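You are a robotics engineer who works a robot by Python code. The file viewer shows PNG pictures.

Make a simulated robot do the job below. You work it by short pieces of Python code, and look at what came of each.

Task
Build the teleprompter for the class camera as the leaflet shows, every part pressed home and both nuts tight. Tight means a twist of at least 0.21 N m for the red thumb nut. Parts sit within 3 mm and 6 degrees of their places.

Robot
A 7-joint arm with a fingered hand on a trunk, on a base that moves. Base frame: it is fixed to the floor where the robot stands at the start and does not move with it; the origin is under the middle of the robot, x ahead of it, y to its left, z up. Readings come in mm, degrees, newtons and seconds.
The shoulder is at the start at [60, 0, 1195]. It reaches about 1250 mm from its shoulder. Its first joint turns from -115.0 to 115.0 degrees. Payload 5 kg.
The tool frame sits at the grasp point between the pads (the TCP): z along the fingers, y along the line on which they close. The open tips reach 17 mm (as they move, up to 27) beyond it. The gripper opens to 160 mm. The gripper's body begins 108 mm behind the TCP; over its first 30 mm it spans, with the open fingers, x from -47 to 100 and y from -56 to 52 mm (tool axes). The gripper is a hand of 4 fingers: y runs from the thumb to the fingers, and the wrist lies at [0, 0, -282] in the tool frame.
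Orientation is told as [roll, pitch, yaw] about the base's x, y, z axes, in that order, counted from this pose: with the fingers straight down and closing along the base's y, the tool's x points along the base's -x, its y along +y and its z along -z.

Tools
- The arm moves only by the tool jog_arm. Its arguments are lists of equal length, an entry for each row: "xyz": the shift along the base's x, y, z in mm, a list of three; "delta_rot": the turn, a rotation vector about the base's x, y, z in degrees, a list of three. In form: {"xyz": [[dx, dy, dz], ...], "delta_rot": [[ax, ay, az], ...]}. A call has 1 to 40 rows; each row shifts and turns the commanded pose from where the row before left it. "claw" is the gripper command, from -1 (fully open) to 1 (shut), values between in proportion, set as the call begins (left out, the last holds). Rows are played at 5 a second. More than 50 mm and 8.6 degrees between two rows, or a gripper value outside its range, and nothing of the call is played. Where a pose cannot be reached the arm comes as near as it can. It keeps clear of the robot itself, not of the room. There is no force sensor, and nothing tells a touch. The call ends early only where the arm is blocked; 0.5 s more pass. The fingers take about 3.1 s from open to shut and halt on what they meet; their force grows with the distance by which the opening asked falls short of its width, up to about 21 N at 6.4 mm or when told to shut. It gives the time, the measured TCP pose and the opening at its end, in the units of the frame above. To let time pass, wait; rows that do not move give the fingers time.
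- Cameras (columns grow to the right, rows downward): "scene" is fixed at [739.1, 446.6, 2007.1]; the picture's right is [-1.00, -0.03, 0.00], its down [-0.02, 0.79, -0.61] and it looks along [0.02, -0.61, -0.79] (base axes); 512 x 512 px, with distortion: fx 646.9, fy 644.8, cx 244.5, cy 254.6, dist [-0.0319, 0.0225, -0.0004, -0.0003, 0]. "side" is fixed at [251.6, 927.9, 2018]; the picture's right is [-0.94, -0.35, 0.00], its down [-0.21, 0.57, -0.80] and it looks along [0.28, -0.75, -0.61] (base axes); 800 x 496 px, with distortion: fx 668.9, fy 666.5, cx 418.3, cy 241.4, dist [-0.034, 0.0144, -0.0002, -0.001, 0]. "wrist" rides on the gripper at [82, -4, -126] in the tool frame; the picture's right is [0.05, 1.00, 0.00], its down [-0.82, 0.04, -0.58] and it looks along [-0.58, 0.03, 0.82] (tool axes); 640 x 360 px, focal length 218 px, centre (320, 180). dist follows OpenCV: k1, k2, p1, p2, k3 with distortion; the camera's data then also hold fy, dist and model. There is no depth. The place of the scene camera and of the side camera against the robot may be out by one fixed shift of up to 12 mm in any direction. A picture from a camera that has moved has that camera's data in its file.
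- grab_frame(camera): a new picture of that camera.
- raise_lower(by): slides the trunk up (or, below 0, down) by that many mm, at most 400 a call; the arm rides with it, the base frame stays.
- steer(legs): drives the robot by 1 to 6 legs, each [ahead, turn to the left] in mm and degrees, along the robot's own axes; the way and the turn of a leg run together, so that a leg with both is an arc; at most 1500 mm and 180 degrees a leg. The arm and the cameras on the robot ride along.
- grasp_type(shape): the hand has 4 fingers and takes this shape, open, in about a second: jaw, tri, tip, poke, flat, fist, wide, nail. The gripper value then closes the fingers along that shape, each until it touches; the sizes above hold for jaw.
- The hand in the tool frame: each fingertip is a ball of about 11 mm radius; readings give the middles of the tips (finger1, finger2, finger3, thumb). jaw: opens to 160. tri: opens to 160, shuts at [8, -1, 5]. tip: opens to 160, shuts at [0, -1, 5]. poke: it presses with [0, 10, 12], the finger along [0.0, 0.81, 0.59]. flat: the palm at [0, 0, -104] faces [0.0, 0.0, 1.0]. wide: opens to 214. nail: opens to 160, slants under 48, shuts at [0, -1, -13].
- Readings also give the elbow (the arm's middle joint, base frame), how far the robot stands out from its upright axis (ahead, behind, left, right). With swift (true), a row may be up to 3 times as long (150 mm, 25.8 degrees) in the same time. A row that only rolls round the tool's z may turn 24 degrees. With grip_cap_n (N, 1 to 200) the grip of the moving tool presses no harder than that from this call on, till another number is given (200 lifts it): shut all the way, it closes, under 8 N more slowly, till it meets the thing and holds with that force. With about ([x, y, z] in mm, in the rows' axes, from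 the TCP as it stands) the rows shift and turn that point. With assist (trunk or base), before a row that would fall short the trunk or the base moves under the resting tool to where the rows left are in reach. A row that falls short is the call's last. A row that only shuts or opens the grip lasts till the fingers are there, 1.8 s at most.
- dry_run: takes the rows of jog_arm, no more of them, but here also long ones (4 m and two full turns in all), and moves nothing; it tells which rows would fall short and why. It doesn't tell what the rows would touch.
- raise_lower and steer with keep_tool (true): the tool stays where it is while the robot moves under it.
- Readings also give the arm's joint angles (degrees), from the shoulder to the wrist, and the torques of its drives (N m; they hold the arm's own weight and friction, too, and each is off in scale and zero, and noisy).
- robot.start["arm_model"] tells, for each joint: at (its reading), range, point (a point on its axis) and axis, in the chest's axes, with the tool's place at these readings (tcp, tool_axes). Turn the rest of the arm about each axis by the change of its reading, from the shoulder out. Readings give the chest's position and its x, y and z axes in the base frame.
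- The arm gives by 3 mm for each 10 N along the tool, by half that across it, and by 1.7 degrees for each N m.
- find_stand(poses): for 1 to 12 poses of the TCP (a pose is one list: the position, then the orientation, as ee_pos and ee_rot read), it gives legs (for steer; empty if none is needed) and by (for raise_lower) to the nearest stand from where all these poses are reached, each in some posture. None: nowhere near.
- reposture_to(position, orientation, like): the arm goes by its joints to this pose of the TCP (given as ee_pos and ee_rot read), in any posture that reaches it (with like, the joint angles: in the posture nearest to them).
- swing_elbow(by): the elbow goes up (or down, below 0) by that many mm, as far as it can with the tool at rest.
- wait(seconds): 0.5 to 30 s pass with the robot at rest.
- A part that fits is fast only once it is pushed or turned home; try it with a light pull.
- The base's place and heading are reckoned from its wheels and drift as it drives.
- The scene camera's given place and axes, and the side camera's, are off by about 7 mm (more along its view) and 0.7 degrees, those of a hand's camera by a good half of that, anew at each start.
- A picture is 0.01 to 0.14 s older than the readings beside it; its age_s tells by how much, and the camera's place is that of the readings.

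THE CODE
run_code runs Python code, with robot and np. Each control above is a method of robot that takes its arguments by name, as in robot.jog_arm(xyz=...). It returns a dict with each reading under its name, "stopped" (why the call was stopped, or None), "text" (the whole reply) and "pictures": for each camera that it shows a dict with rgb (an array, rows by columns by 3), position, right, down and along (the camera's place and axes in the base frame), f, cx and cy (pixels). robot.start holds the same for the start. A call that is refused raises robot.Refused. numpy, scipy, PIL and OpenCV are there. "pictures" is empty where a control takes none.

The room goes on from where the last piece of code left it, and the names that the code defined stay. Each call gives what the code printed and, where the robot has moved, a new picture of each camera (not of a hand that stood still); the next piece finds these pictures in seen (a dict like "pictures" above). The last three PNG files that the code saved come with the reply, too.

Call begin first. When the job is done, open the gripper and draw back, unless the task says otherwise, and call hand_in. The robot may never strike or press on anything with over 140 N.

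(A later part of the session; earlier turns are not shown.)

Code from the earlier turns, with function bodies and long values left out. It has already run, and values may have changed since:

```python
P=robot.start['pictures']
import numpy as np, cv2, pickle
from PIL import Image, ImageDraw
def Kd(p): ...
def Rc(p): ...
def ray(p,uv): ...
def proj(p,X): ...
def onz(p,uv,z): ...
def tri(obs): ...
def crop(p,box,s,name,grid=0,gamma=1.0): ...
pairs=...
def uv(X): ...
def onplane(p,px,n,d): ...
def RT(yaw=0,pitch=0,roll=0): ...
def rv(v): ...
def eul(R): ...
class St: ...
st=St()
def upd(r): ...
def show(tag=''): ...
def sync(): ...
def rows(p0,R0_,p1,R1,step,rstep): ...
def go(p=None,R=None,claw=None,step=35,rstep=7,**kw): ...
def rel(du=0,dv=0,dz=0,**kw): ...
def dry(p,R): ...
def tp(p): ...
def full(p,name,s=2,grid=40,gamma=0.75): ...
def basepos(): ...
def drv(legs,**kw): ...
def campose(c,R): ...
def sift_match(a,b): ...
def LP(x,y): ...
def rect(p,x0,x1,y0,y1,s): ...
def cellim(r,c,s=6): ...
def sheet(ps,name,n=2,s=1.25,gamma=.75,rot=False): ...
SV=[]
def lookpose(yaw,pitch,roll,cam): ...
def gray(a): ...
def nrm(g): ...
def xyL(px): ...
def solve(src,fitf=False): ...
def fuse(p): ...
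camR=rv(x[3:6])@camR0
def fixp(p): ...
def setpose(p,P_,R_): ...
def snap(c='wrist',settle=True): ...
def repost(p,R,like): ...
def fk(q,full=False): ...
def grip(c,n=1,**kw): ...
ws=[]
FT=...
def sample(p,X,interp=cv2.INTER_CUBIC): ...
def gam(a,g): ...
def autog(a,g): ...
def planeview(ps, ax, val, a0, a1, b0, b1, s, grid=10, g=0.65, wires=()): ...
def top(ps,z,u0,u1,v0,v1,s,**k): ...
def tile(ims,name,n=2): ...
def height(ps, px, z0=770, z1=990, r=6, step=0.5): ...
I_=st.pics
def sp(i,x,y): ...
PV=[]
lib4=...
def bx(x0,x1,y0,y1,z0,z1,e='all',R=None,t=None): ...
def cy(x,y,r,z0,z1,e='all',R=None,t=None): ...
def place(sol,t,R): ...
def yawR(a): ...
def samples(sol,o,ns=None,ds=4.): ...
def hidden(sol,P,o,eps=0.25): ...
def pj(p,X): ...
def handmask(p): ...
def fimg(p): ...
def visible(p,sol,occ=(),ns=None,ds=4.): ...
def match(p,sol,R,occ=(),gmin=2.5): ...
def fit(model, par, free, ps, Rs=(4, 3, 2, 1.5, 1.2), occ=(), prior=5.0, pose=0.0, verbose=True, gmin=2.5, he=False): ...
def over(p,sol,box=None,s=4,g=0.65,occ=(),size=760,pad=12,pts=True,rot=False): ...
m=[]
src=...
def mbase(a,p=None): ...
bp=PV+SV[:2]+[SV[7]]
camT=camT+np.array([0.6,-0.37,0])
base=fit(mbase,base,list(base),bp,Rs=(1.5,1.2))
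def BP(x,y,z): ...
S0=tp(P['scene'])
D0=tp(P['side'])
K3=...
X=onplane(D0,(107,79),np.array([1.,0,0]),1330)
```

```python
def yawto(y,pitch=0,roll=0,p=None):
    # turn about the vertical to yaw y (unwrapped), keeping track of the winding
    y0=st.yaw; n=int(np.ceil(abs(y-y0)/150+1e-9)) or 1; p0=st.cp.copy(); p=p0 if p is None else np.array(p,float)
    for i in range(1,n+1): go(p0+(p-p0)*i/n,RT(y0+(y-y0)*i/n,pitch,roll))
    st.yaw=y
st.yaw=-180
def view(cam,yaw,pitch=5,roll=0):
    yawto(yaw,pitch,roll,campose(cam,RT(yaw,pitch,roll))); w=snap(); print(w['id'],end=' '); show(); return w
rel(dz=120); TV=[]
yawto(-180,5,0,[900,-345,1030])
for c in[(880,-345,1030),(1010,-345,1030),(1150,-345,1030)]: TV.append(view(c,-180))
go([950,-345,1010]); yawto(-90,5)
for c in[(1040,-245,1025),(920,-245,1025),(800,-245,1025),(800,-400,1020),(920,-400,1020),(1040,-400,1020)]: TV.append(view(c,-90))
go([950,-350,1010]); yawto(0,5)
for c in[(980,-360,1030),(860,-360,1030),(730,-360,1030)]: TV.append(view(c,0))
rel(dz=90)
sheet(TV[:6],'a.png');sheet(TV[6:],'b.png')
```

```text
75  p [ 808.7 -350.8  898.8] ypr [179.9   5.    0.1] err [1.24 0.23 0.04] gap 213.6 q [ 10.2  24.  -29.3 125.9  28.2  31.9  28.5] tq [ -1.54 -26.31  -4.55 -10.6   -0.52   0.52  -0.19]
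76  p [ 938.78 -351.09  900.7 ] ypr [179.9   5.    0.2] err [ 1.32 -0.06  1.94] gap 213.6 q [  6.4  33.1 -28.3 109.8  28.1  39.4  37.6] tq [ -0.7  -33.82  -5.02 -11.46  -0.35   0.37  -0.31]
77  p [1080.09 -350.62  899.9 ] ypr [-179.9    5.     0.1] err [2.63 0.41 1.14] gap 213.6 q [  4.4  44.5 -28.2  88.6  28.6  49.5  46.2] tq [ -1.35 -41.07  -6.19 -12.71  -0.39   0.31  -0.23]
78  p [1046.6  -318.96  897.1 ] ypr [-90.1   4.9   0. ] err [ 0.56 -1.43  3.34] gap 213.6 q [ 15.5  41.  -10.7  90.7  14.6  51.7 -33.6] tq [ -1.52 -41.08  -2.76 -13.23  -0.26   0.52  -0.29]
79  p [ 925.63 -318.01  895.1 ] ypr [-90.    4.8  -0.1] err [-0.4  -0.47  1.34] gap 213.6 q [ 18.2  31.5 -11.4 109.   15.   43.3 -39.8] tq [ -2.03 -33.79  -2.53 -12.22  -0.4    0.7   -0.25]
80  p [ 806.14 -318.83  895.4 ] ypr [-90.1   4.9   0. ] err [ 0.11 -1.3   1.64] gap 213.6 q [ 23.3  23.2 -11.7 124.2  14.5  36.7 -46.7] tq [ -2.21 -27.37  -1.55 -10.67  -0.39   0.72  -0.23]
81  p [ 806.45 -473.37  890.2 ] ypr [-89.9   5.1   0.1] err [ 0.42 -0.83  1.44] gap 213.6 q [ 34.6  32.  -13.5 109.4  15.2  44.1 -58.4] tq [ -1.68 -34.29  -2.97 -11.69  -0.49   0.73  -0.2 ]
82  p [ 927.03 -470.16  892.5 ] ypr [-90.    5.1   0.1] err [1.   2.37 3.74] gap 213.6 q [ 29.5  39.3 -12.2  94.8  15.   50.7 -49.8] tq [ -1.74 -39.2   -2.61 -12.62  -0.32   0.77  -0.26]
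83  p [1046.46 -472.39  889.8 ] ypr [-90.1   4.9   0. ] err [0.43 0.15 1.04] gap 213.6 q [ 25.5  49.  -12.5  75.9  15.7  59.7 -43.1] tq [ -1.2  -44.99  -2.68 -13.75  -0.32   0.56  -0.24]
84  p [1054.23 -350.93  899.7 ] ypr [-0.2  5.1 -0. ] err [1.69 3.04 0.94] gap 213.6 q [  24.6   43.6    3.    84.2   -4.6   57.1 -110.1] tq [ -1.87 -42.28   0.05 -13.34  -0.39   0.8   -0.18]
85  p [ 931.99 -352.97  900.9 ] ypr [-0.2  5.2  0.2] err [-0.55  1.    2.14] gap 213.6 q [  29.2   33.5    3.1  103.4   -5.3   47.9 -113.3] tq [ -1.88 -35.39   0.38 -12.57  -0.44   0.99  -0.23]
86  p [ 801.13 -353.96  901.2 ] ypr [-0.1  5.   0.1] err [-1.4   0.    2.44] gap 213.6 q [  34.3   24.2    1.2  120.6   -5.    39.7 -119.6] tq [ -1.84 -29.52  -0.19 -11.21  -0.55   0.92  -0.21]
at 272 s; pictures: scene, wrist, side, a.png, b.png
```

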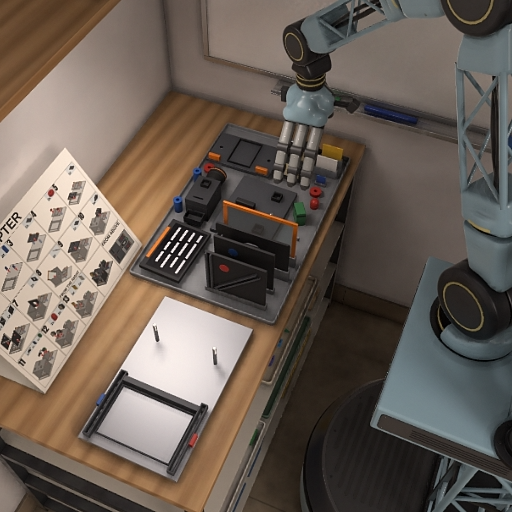

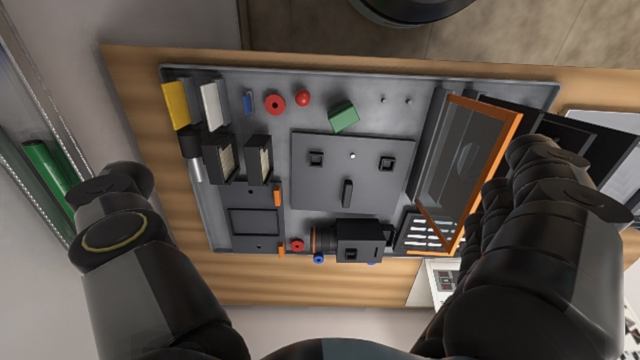

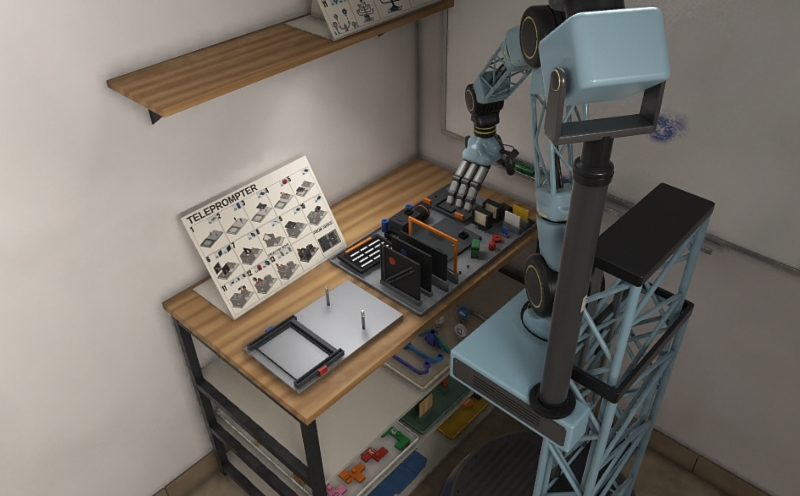

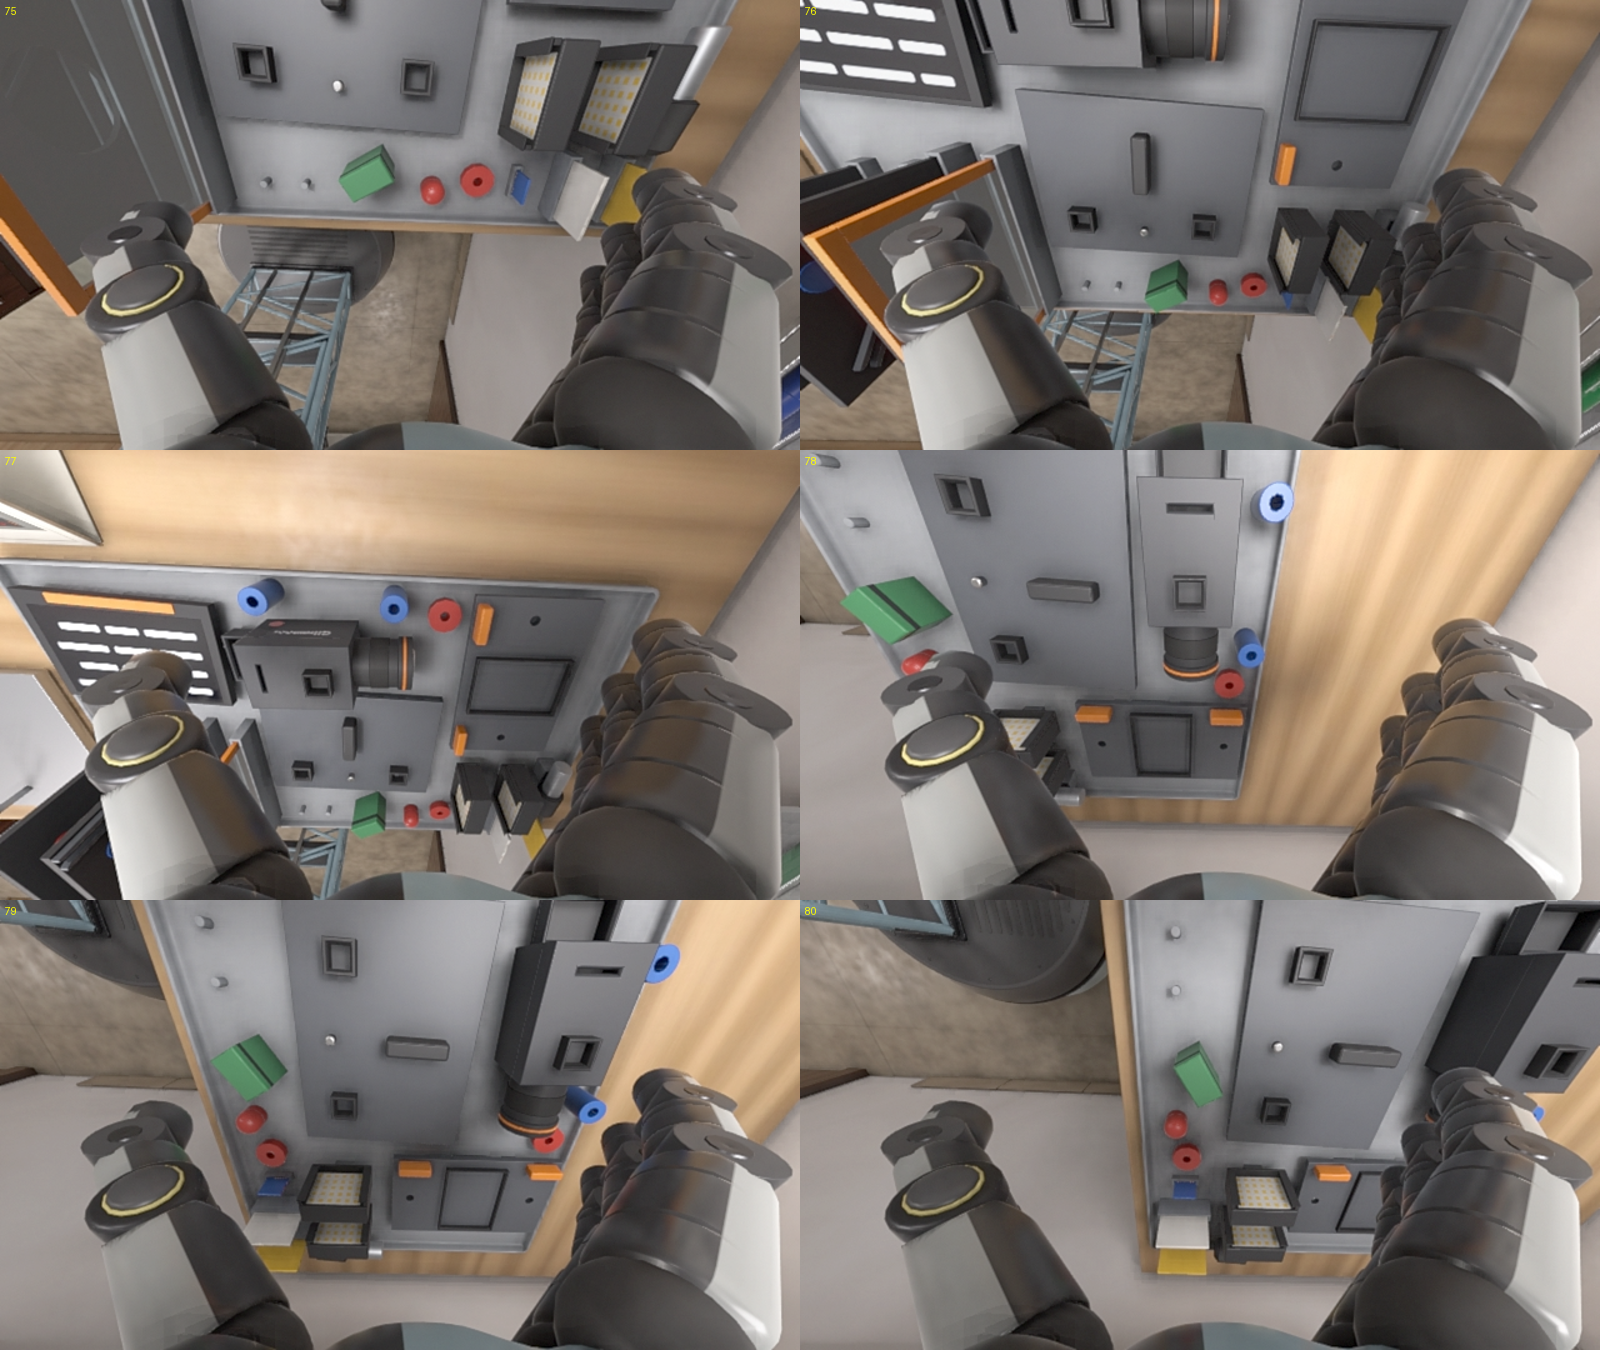

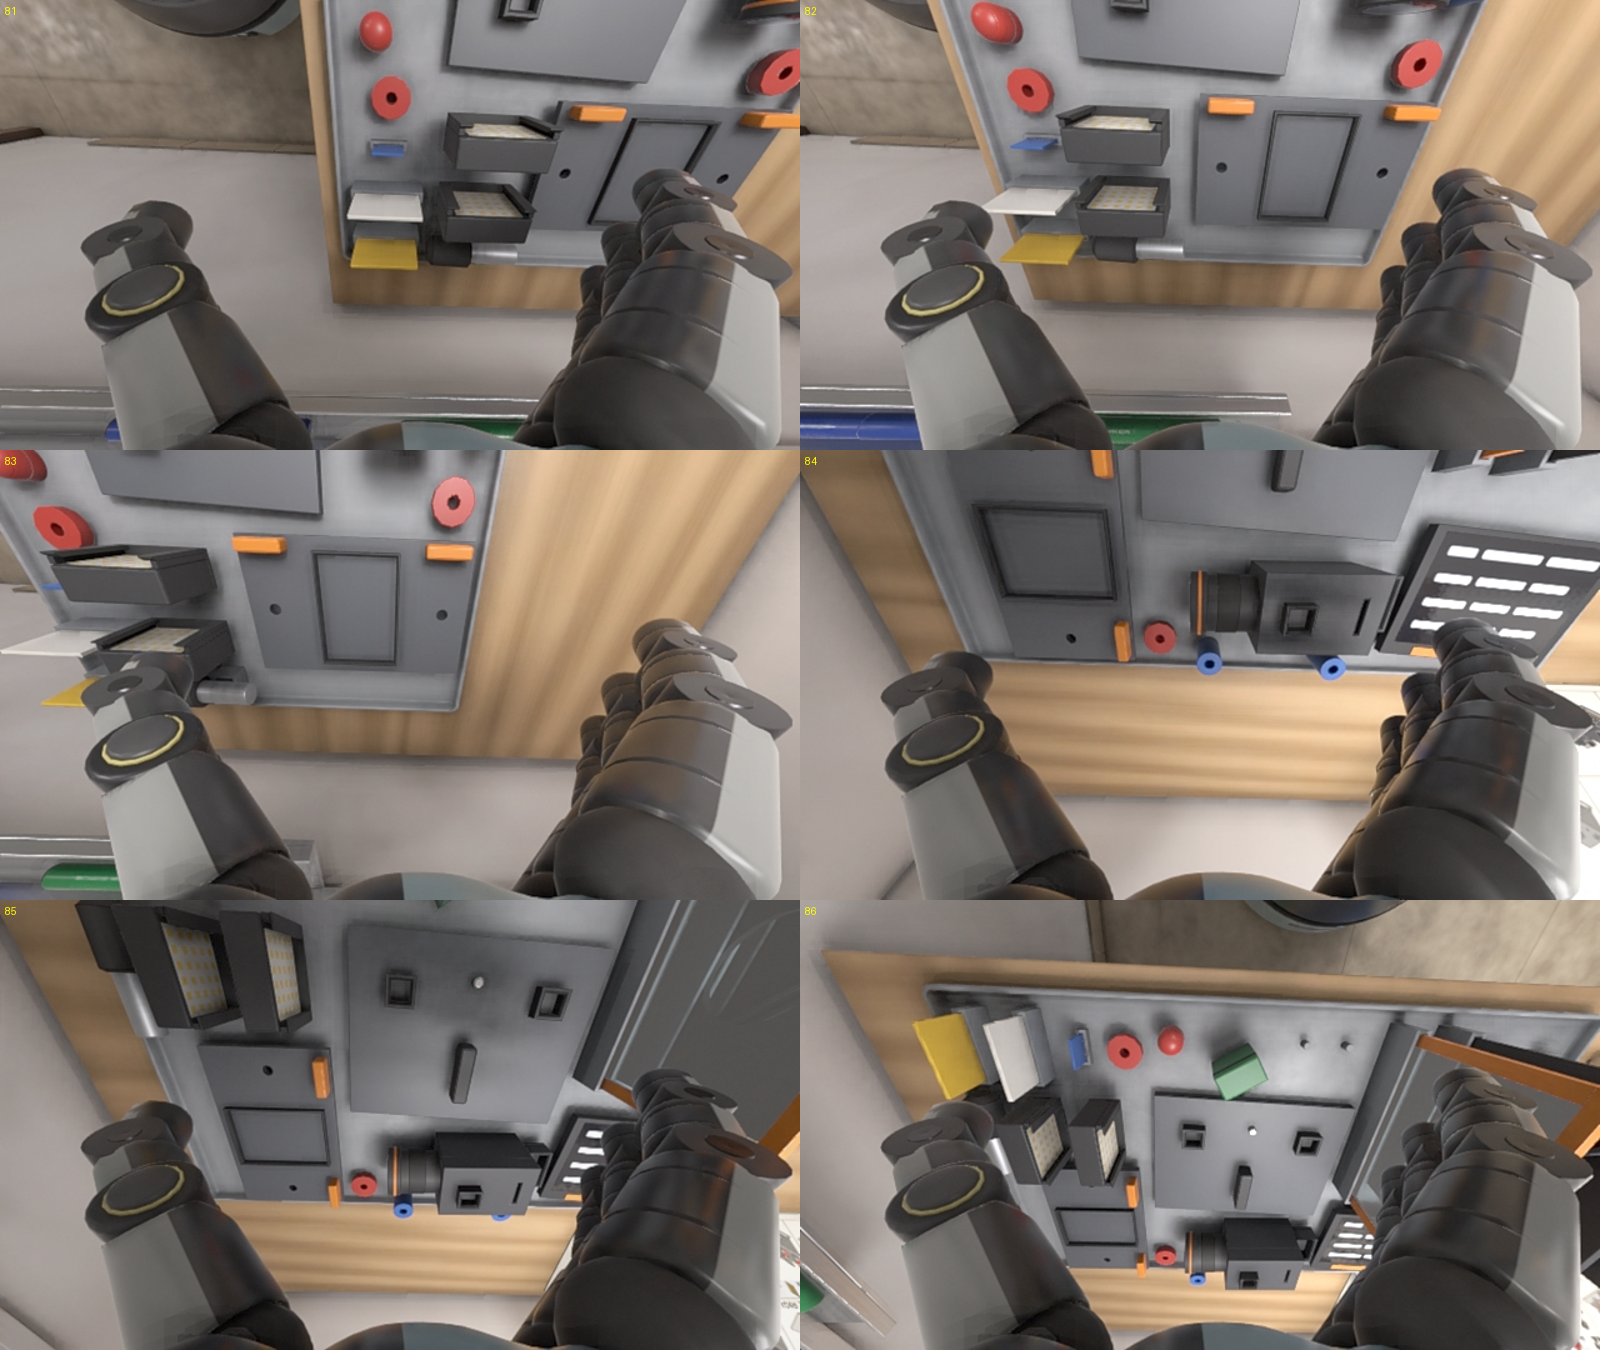

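```python
st.cp=st.cp+np.array([0.6,0.2,1.3])
go([850,-250,1000]); QV=[]
for c in[(760,-200,1105),(760,-125,1105),(760,-50,1105),(860,-85,1105),(860,-160,1105),(990,-110,1100)]: QV.append(view(c,0))
for c in[(1000,20,1105),(850,20,1105)]: QV.append(view(c,-90))
for c in[(1000,-70,1105),(1000,-150,1105)]: QV.append(view(c,-180))
sheet(QV[:6],'a.png');sheet(QV[6:],'b.png')
tile([top(I_[77],797,950,1120,-600,-170,3.6,g='auto'),top(I_[85],797,820,1120,-600,-170,3.6,g='auto')],'c.png',1)
```

```text
87  p [ 831.72 -193.42  975.8 ] ypr [-0.1  5.1  0.1] err [-0.82  0.55  2.04] gap 213.6 q [  22.5   14.1    7.3  124.    -4.1   47.1 -102.8] tq [ -1.03 -23.49   0.33 -12.46  -0.42   0.9   -0.29]
88  p [ 832.41 -118.5   975.5 ] ypr [-0.1  5.1  0.1] err [-0.13  0.46  1.74] gap 213.6 q [ 16.7  12.8  10.2 126.1  -3.8  46.4 -94.3] tq [ -0.94 -22.92   0.22 -12.13  -0.29   0.9   -0.37]
89  p [832.79 -42.31 971.6 ] ypr [-0.1  5.1  0.1] err [ 0.25  1.66 -2.16] gap 213.6 q [ 10.5  12.7  13.2 126.7  -3.5  46.1 -85.4] tq [ -1.7  -23.     0.63 -11.92  -0.28   0.86  -0.26]
90  p [932.71 -79.81 974.7 ] ypr [-0.2  5.1  0.1] err [ 0.18 -0.84  0.94] gap 213.6 q [ 12.   21.8  11.7 112.6  -5.5  51.3 -87.7] tq [ -2.06 -30.14   0.78 -12.93  -0.52   0.73  -0.2 ]
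91  p [ 932.19 -153.79  976.3 ] ypr [-0.1  5.2  0.1] err [-0.35  0.18  2.54] gap 213.6 q [ 17.8  22.4  10.1 111.3  -5.7  51.8 -95. ] tq [ -1.94 -30.03   0.51 -12.71  -0.48   0.9   -0.26]
92  p [1062.49 -103.09  969.5 ] ypr [-0.2  5.2  0.1] err [-0.05  0.88  0.74] gap 213.6 q [ 11.3  34.6  10.8  91.5  -7.2  59.7 -88.6] tq [ -1.28 -37.5    1.85 -13.38  -0.33   0.81  -0.29]
93  p [1005.25  -52.45  976.3 ] ypr [-89.8   4.8   0.1] err [-0.79  0.09  2.54] gap 213.6 q [ -3.9  26.1  -7.  105.3  10.4  49.5 -10.2] tq [ -1.13 -32.44  -0.61 -13.88  -0.44   0.58  -0.28]
94  p [856.82 -51.59 974.4 ] ypr [-89.8   4.8   0.1] err [0.78 0.95 0.64] gap 213.6 q [ -4.   12.4  -7.  126.9   9.6  41.4 -11. ] tq [ -1.39 -22.95  -0.9  -12.36  -0.35   0.65  -0.2 ]
95  p [928.41 -76.37 974.6 ] ypr [180.    4.9   0.1] err [ 0.95 -0.34  0.84] gap 213.6 q [-19.1  17.9 -24.5 120.5  12.3  38.8  75.9] tq [ -1.59 -25.67  -2.09 -12.22  -0.62   0.27  -0.2 ]
96  p [ 927.91 -155.2   975.5 ] ypr [-179.8    4.8    0.1] err [0.44 0.83 1.74] gap 213.6 q [-11.1  18.9 -25.2 119.2  14.2  39.7  66. ] tq [ -2.02 -26.3   -2.85 -12.53  -0.59   0.37  -0.25]
at 293 s; pictures: scene, wrist, side, a.png, b.png
```

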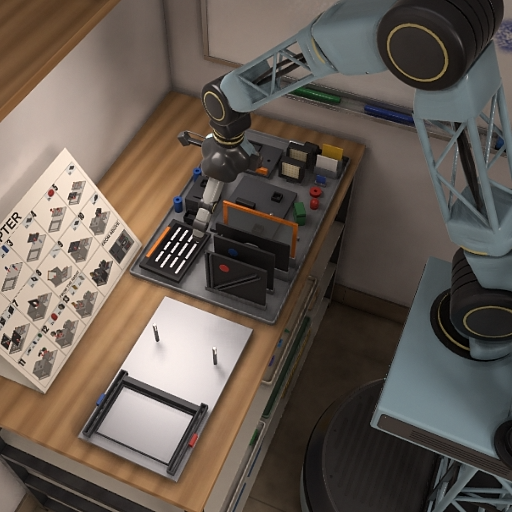

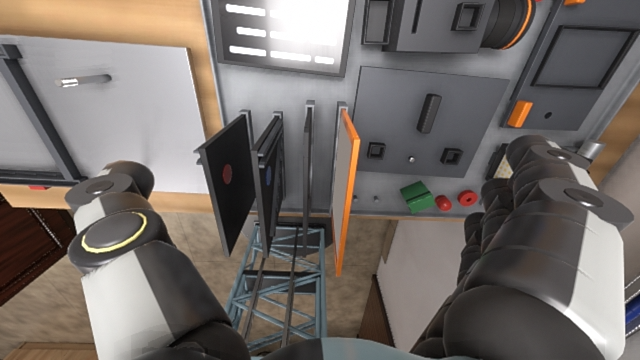

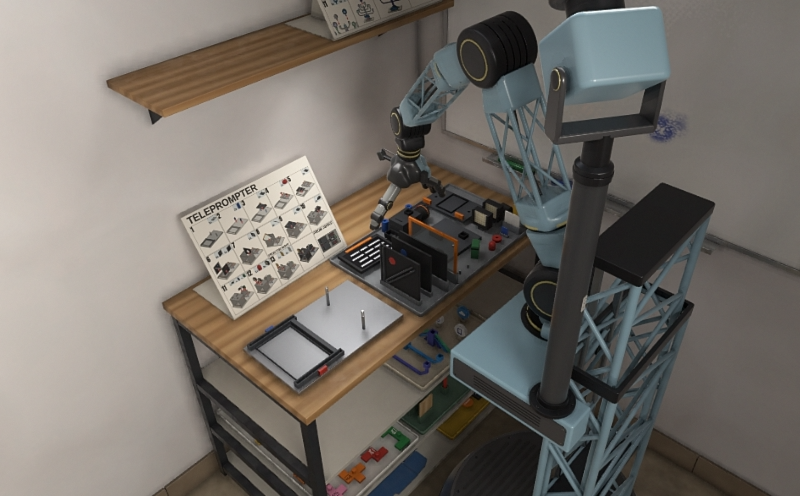

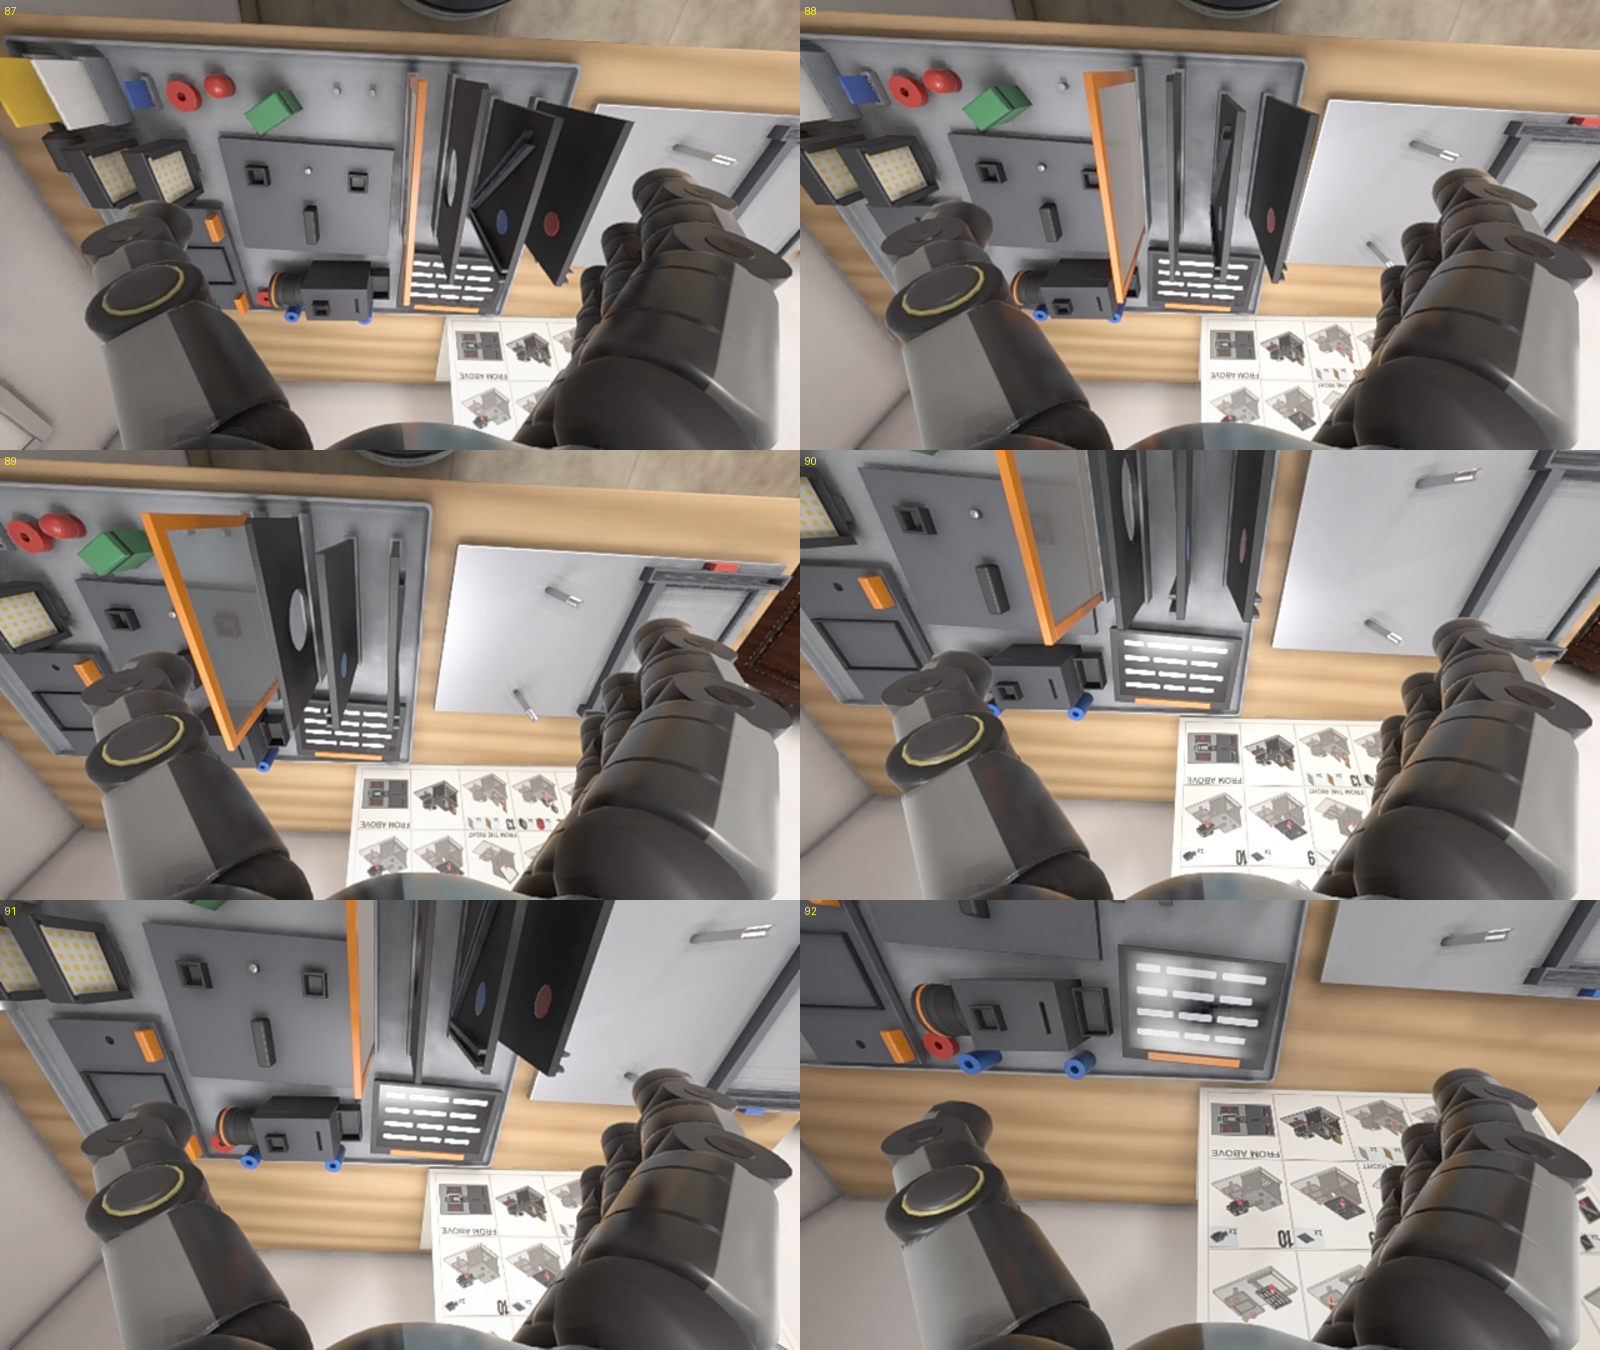

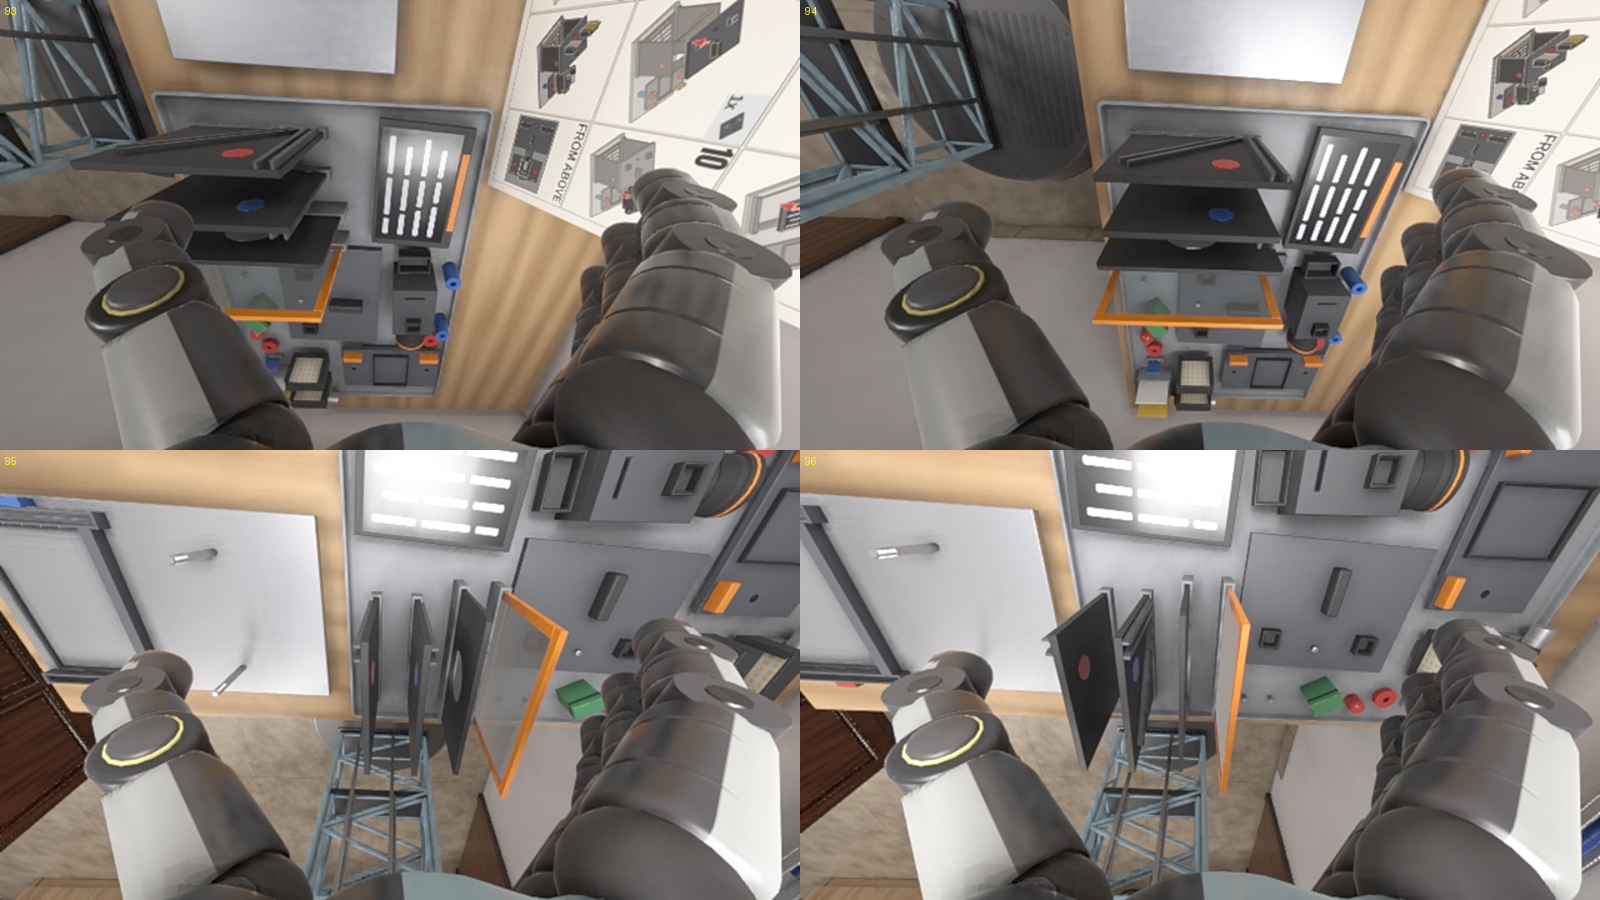

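```python
tile([top(I_[77],797,950,1120,-600,-170,3.6,g='auto'),top(I_[85],793,820,1020,-600,-170,3.6,g='auto')],'a.png',1)
tile([top(I_[83],800,900,1120,-570,-370,3.8,g='auto'),top(I_[92],805,960,1120,-220,-10,3.8,g='auto'),top(I_[78],847,990,1110,-390,-180,3.8,g='auto'),top(I_[86],797,750,880,-450,-240,3.8,g='auto')],'b.png',2)
```

```text
at 293 s; pictures: a.png, b.png
```

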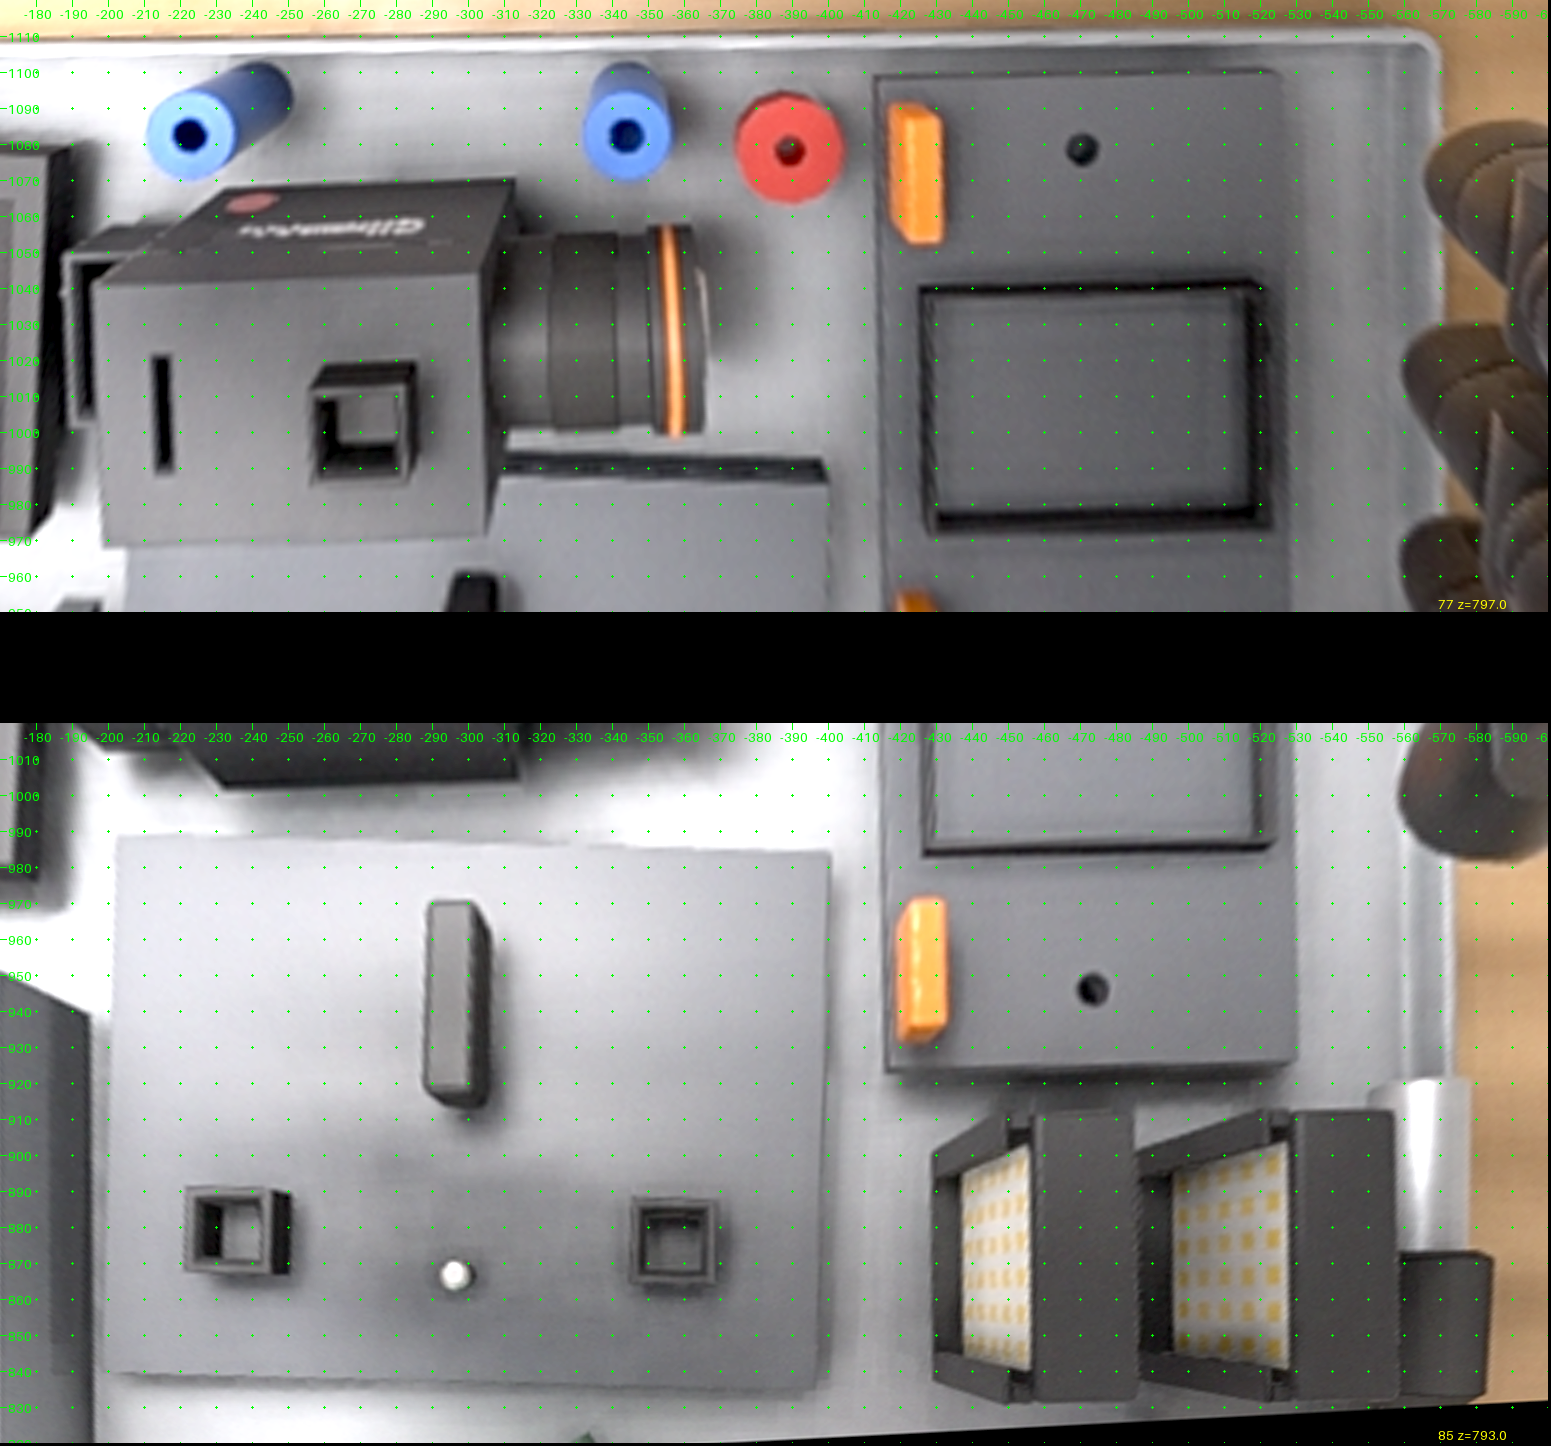

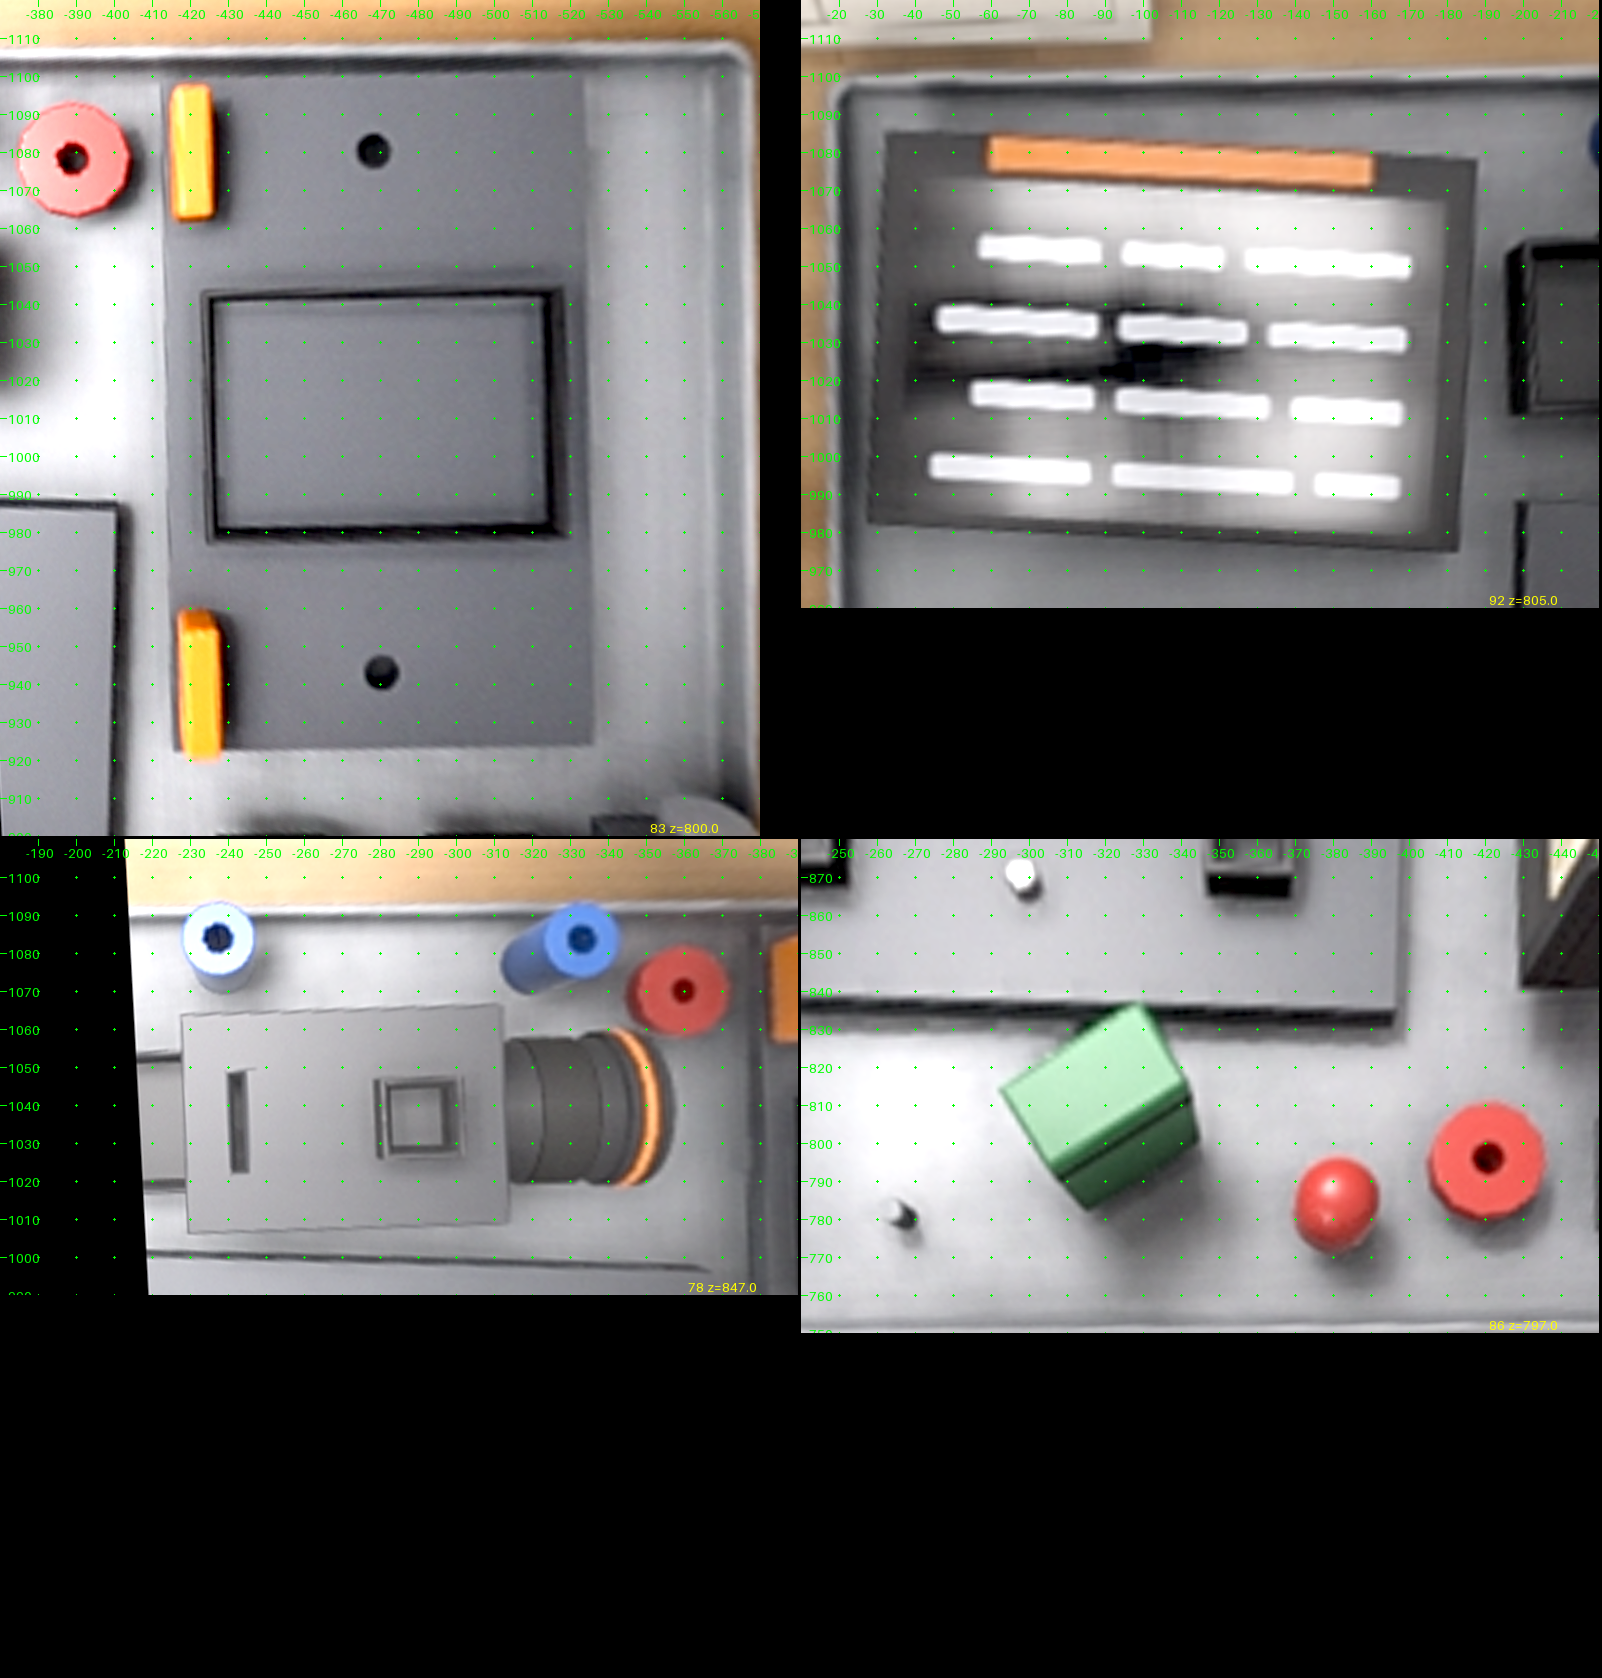

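```python
lib5=r'''
def poseR(a): return rv([a.get('rx',0),a.get('ry',0),0])@yawR(a.get('yaw',0))
def posed(shape):
    f=lambda a,p=None: place(shape(a),[a['u'],a['v'],a['z']],poseR(a)); f.shape=shape; return f
def gh(s): return dict(s,ghost=1)
@posed
def mring(a): return [cy(0,0,a['r'],0,a['h']),gh(cy(0,0,a['ri'],a['h']-.1,a['h'],'t'))]
@posed
def mplat(a):
    s=[bx(-a['w'],a['w'],a['y0'],a['y1'],-a['t'],0)]
    for sg in(-1,1):
        s.append(gh(cy(sg*a['hx'],0,a['hr'],-.1,0,'t'))); s.append(bx(sg*a['tx']-a['tw'],sg*a['tx']+a['tw'],a['ty']-a['tt'],a['ty']+a['tt'],0,a['th']))
    s.append(gh(bx(-a['pw'],a['pw'],a['p0'],a['p1'],0,a['ph'],'t')))
    return s
@posed
def mlid(a):
    s=[bx(-a['w'],a['w'],-a['l'],a['l'],-a['t'],0),cy(0,a['py'],a['pr'],0,a['ph']),bx(-a['hw'],a['hw'],a['h0'],a['h1'],0,a['hh'])]
    for sg in(-1,1): s.append(bx(sg*a['sx']-a['sw'],sg*a['sx']+a['sw'],a['sy']-a['sw'],a['sy']+a['sw'],0,a['sh']))
    return s
Ry90=rv([-90,0,0])   # cylinder axis z -> +y
@posed
def mcam(a):
    s=[bx(-a['w'],a['w'],-a['l'],a['l'],0,a['h']),bx(-a['sw'],a['sw'],a['sy']-a['sw'],a['sy']+a['sw'],a['h'],a['h']+a['sh']),gh(bx(-a['cw'],a['cw'],a['cy']-a['ct'],a['cy']+a['ct'],a['h']-.1,a['h'],'t')),
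       bx(-a['bw'],a['bw'],a['b0'],-a['l'],a['bz0'],a['bz1']),cy(0,0,a['lr'],a['l'],a['l1'],'v',Ry90,[0,0,a['lz']]),cy(0,0,a['lr2'],a['l1'],a['l2'],'tv',Ry90,[0,0,a['lz']])]
    return s
@posed
def mtab(a): return [bx(-a['w'],a['w'],-a['l'],a['l'],-a['t'],0),bx(-a['ow'],a['ow'],a['o0'],a['o1'],0,a['oh'])]
'''
open('lib5.py','w').write(lib5); exec(lib5)
G=lambda *ids:[I_[i] for i in ids]
PT={}; MD={}
def setp(n,m,par): PT[n]=par; MD[n]=m
def others(n): return [s for k in PT if k!=n for s in MD[k](PT[k])]
def fitp(n,ids,fixed='',Rs=(4,3,2,1.5,1.2),free=None,**k):
    print(n,end=' '); fr=free or [x for x in PT[n] if x not in fixed.split()]
    PT[n]=fit(MD[n],PT[n],fr,G(*ids),Rs=Rs,occ=others(n),**k)
def ov(n,i,**k): return over(I_[i] if isinstance(i,int) else i,MD[n](PT[n]),occ=others(n),**dict(dict(size=390,g='auto',pad=8),**k))
setp('sp1',mring,dict(u=1089.5,v=-344,z=786,r=11,h=36,ri=4.5))
setp('sp2',mring,dict(u=1089,v=-235,z=786,r=11,h=36,ri=4.5))
setp('nut1',mring,dict(u=795,v=-420,z=786,r=15,h=12,ri=4))
setp('nut2',mring,dict(u=1078,v=-389,z=786,r=15,h=12,ri=4))
setp('plat',mplat,dict(u=1012,v=-469.5,z=800,yaw=180.9,w=88,y0=-56,y1=56,t=5,hx=68,hr=4.5,tx=68,tw=17,ty=-48.5,tt=5,th=14,pw=33,p0=-45,p1=49,ph=4))
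setp('lid',mlid,dict(u=911,v=-299.5,z=793,yaw=-91.3,w=99.5,l=74.5,t=5,py=44,pr=3.5,ph=10,hw=6,h0=-52,h1=-4,hh=20,sx=60,sy=34,sw=11,sh=10))
setp('cam',mcam,dict(u=1036.5,v=-271,z=786,yaw=181.5,w=29,l=42.5,h=61,sw=10,sy=17,sh=8,cw=13.5,cy=-28,ct=2.5,bw=22,b0=-70,bz0=8,bz1=32,lr=22,l1=80,lr2=25,l2=92,lz=30))
setp('tab',mtab,dict(u=1030,v=-107.5,z=805,yaw=-92.7,w=78,l=51.5,t=9,ow=51,o0=42,o1=51,oh=3))
fitp('sp1',(77,78,84,79,92,91,27,28)); fitp('sp2',(77,78,84,92,90,91,93,27,28)); fitp('nut1',(75,76,79,80,81,82,83,86,87)); fitp('nut2',(77,78,81,82,83,84,85,92))
fitp('plat',(76,77,78,79,81,82,83,84,85,86,91,96)); fitp('lid',(75,76,77,78,79,80,85,86,87,91,96)); fitp('cam',(77,78,79,84,85,86,92,91,95,96,93)); fitp('tab',(77,84,90,91,92,93,94,95,96,67,28,29))
tile([ov('sp1',77),ov('sp2',92),ov('nut1',86),ov('nut2',83),ov('plat',77),ov('plat',82),ov('lid',79),ov('lid',76),ov('cam',77),ov('cam',84),ov('cam',92),ov('cam',79),ov('tab',93),ov('tab',92),ov('tab',67),ov('tab',77)],'a.png',4)
```

```text
sp1 fit n=471 med|e|=0.31 in=0.60: u 1089.54(0.09), v -343.68(0.09), z 785.02(0.54), r 10.78(0.07), h 36.53(0.55), ri 3.84(0.12)
sp2 fit n=519 med|e|=0.28 in=0.61: u 1089.57(0.07), v -235.53(0.07), z 784.23(0.43), r 10.76(0.06), h 37.55(0.46), ri 3.89(0.11)
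nut1 fit n=444 med|e|=0.27 in=0.66: u 795.74(0.07), v -420.85(0.07), z 789.39(0.29), r 14.56(0.06), h 8.90(0.31), ri 3.78(0.09)
nut2 fit n=384 med|e|=0.34 in=0.57: u 1078.55(0.09), v -388.97(0.07), z 788.91(0.27), r 14.46(0.06), h 10.20(0.28), ri 4.00(0.10)
plat fit n=3083 med|e|=0.32 in=0.59: u 1011.74(0.03), v -468.67(0.10), z 802.86(0.10), yaw 181.00(0.02), w 88.02(0.05), y0 -55.06(0.11), y1 55.02(0.14), t 5.77(0.22), hx 68.03(0.11), hr 4.22(0.07), tx 65.99(0.07), tw 15.70(0.07), ty -48.41(0.11), tt 4.26(0.05), th 14.65(0.20), pw 32.92(0.06), p0 -43.96(0.13), p1 48.89(0.19), ph 2.76(0.15)
lid fit n=1416 med|e|=0.32 in=0.58: u 912.15(0.04), v -299.54(0.06), z 796.51(0.11), yaw -91.39(0.04), w 99.79(0.09), l 73.96(0.05), t 12.47(0.32), py 44.95(0.17), pr 4.94(0.11), ph 3.03(0.45), hw 4.89(0.16), h0 -52.51(0.26), h1 -4.86(0.24), hh 14.56(0.52), sx 60.00(5.00), sy 34.00(5.00), sw 11.00(5.00), sh 10.00(5.00)
cam fit n=2545 med|e|=0.37 in=0.52: u 1036.32(0.03), v -269.97(0.06), z 785.92(0.19), yaw 181.78(0.04), w 28.86(0.04), l 42.15(0.06), h 60.49(0.20), sw 10.10(0.05), sy 17.62(0.10), sh 8.22(0.17), cw 13.29(0.12), cy -27.74(0.10), ct 2.23(0.08), bw 21.96(0.09), b0 -70.78(0.12), bz0 6.87(0.42), bz1 27.69(0.25), lr 22.37(0.11), l1 80.00(5.00), lr2 23.72(0.13), l2 91.42(0.17), lz 29.18(0.27)
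tab fit n=2243 med|e|=0.26 in=0.66: u 1030.43(0.06), v -107.82(0.05), z 806.19(0.07), yaw -92.75(0.04), w 77.94(0.05), l 52.00(0.06), t 10.07(0.20), ow 50.00(0.12), o0 43.11(0.08), o1 50.82(0.09), oh 0.26(0.15)
at 293 s; pictures: a.png
```

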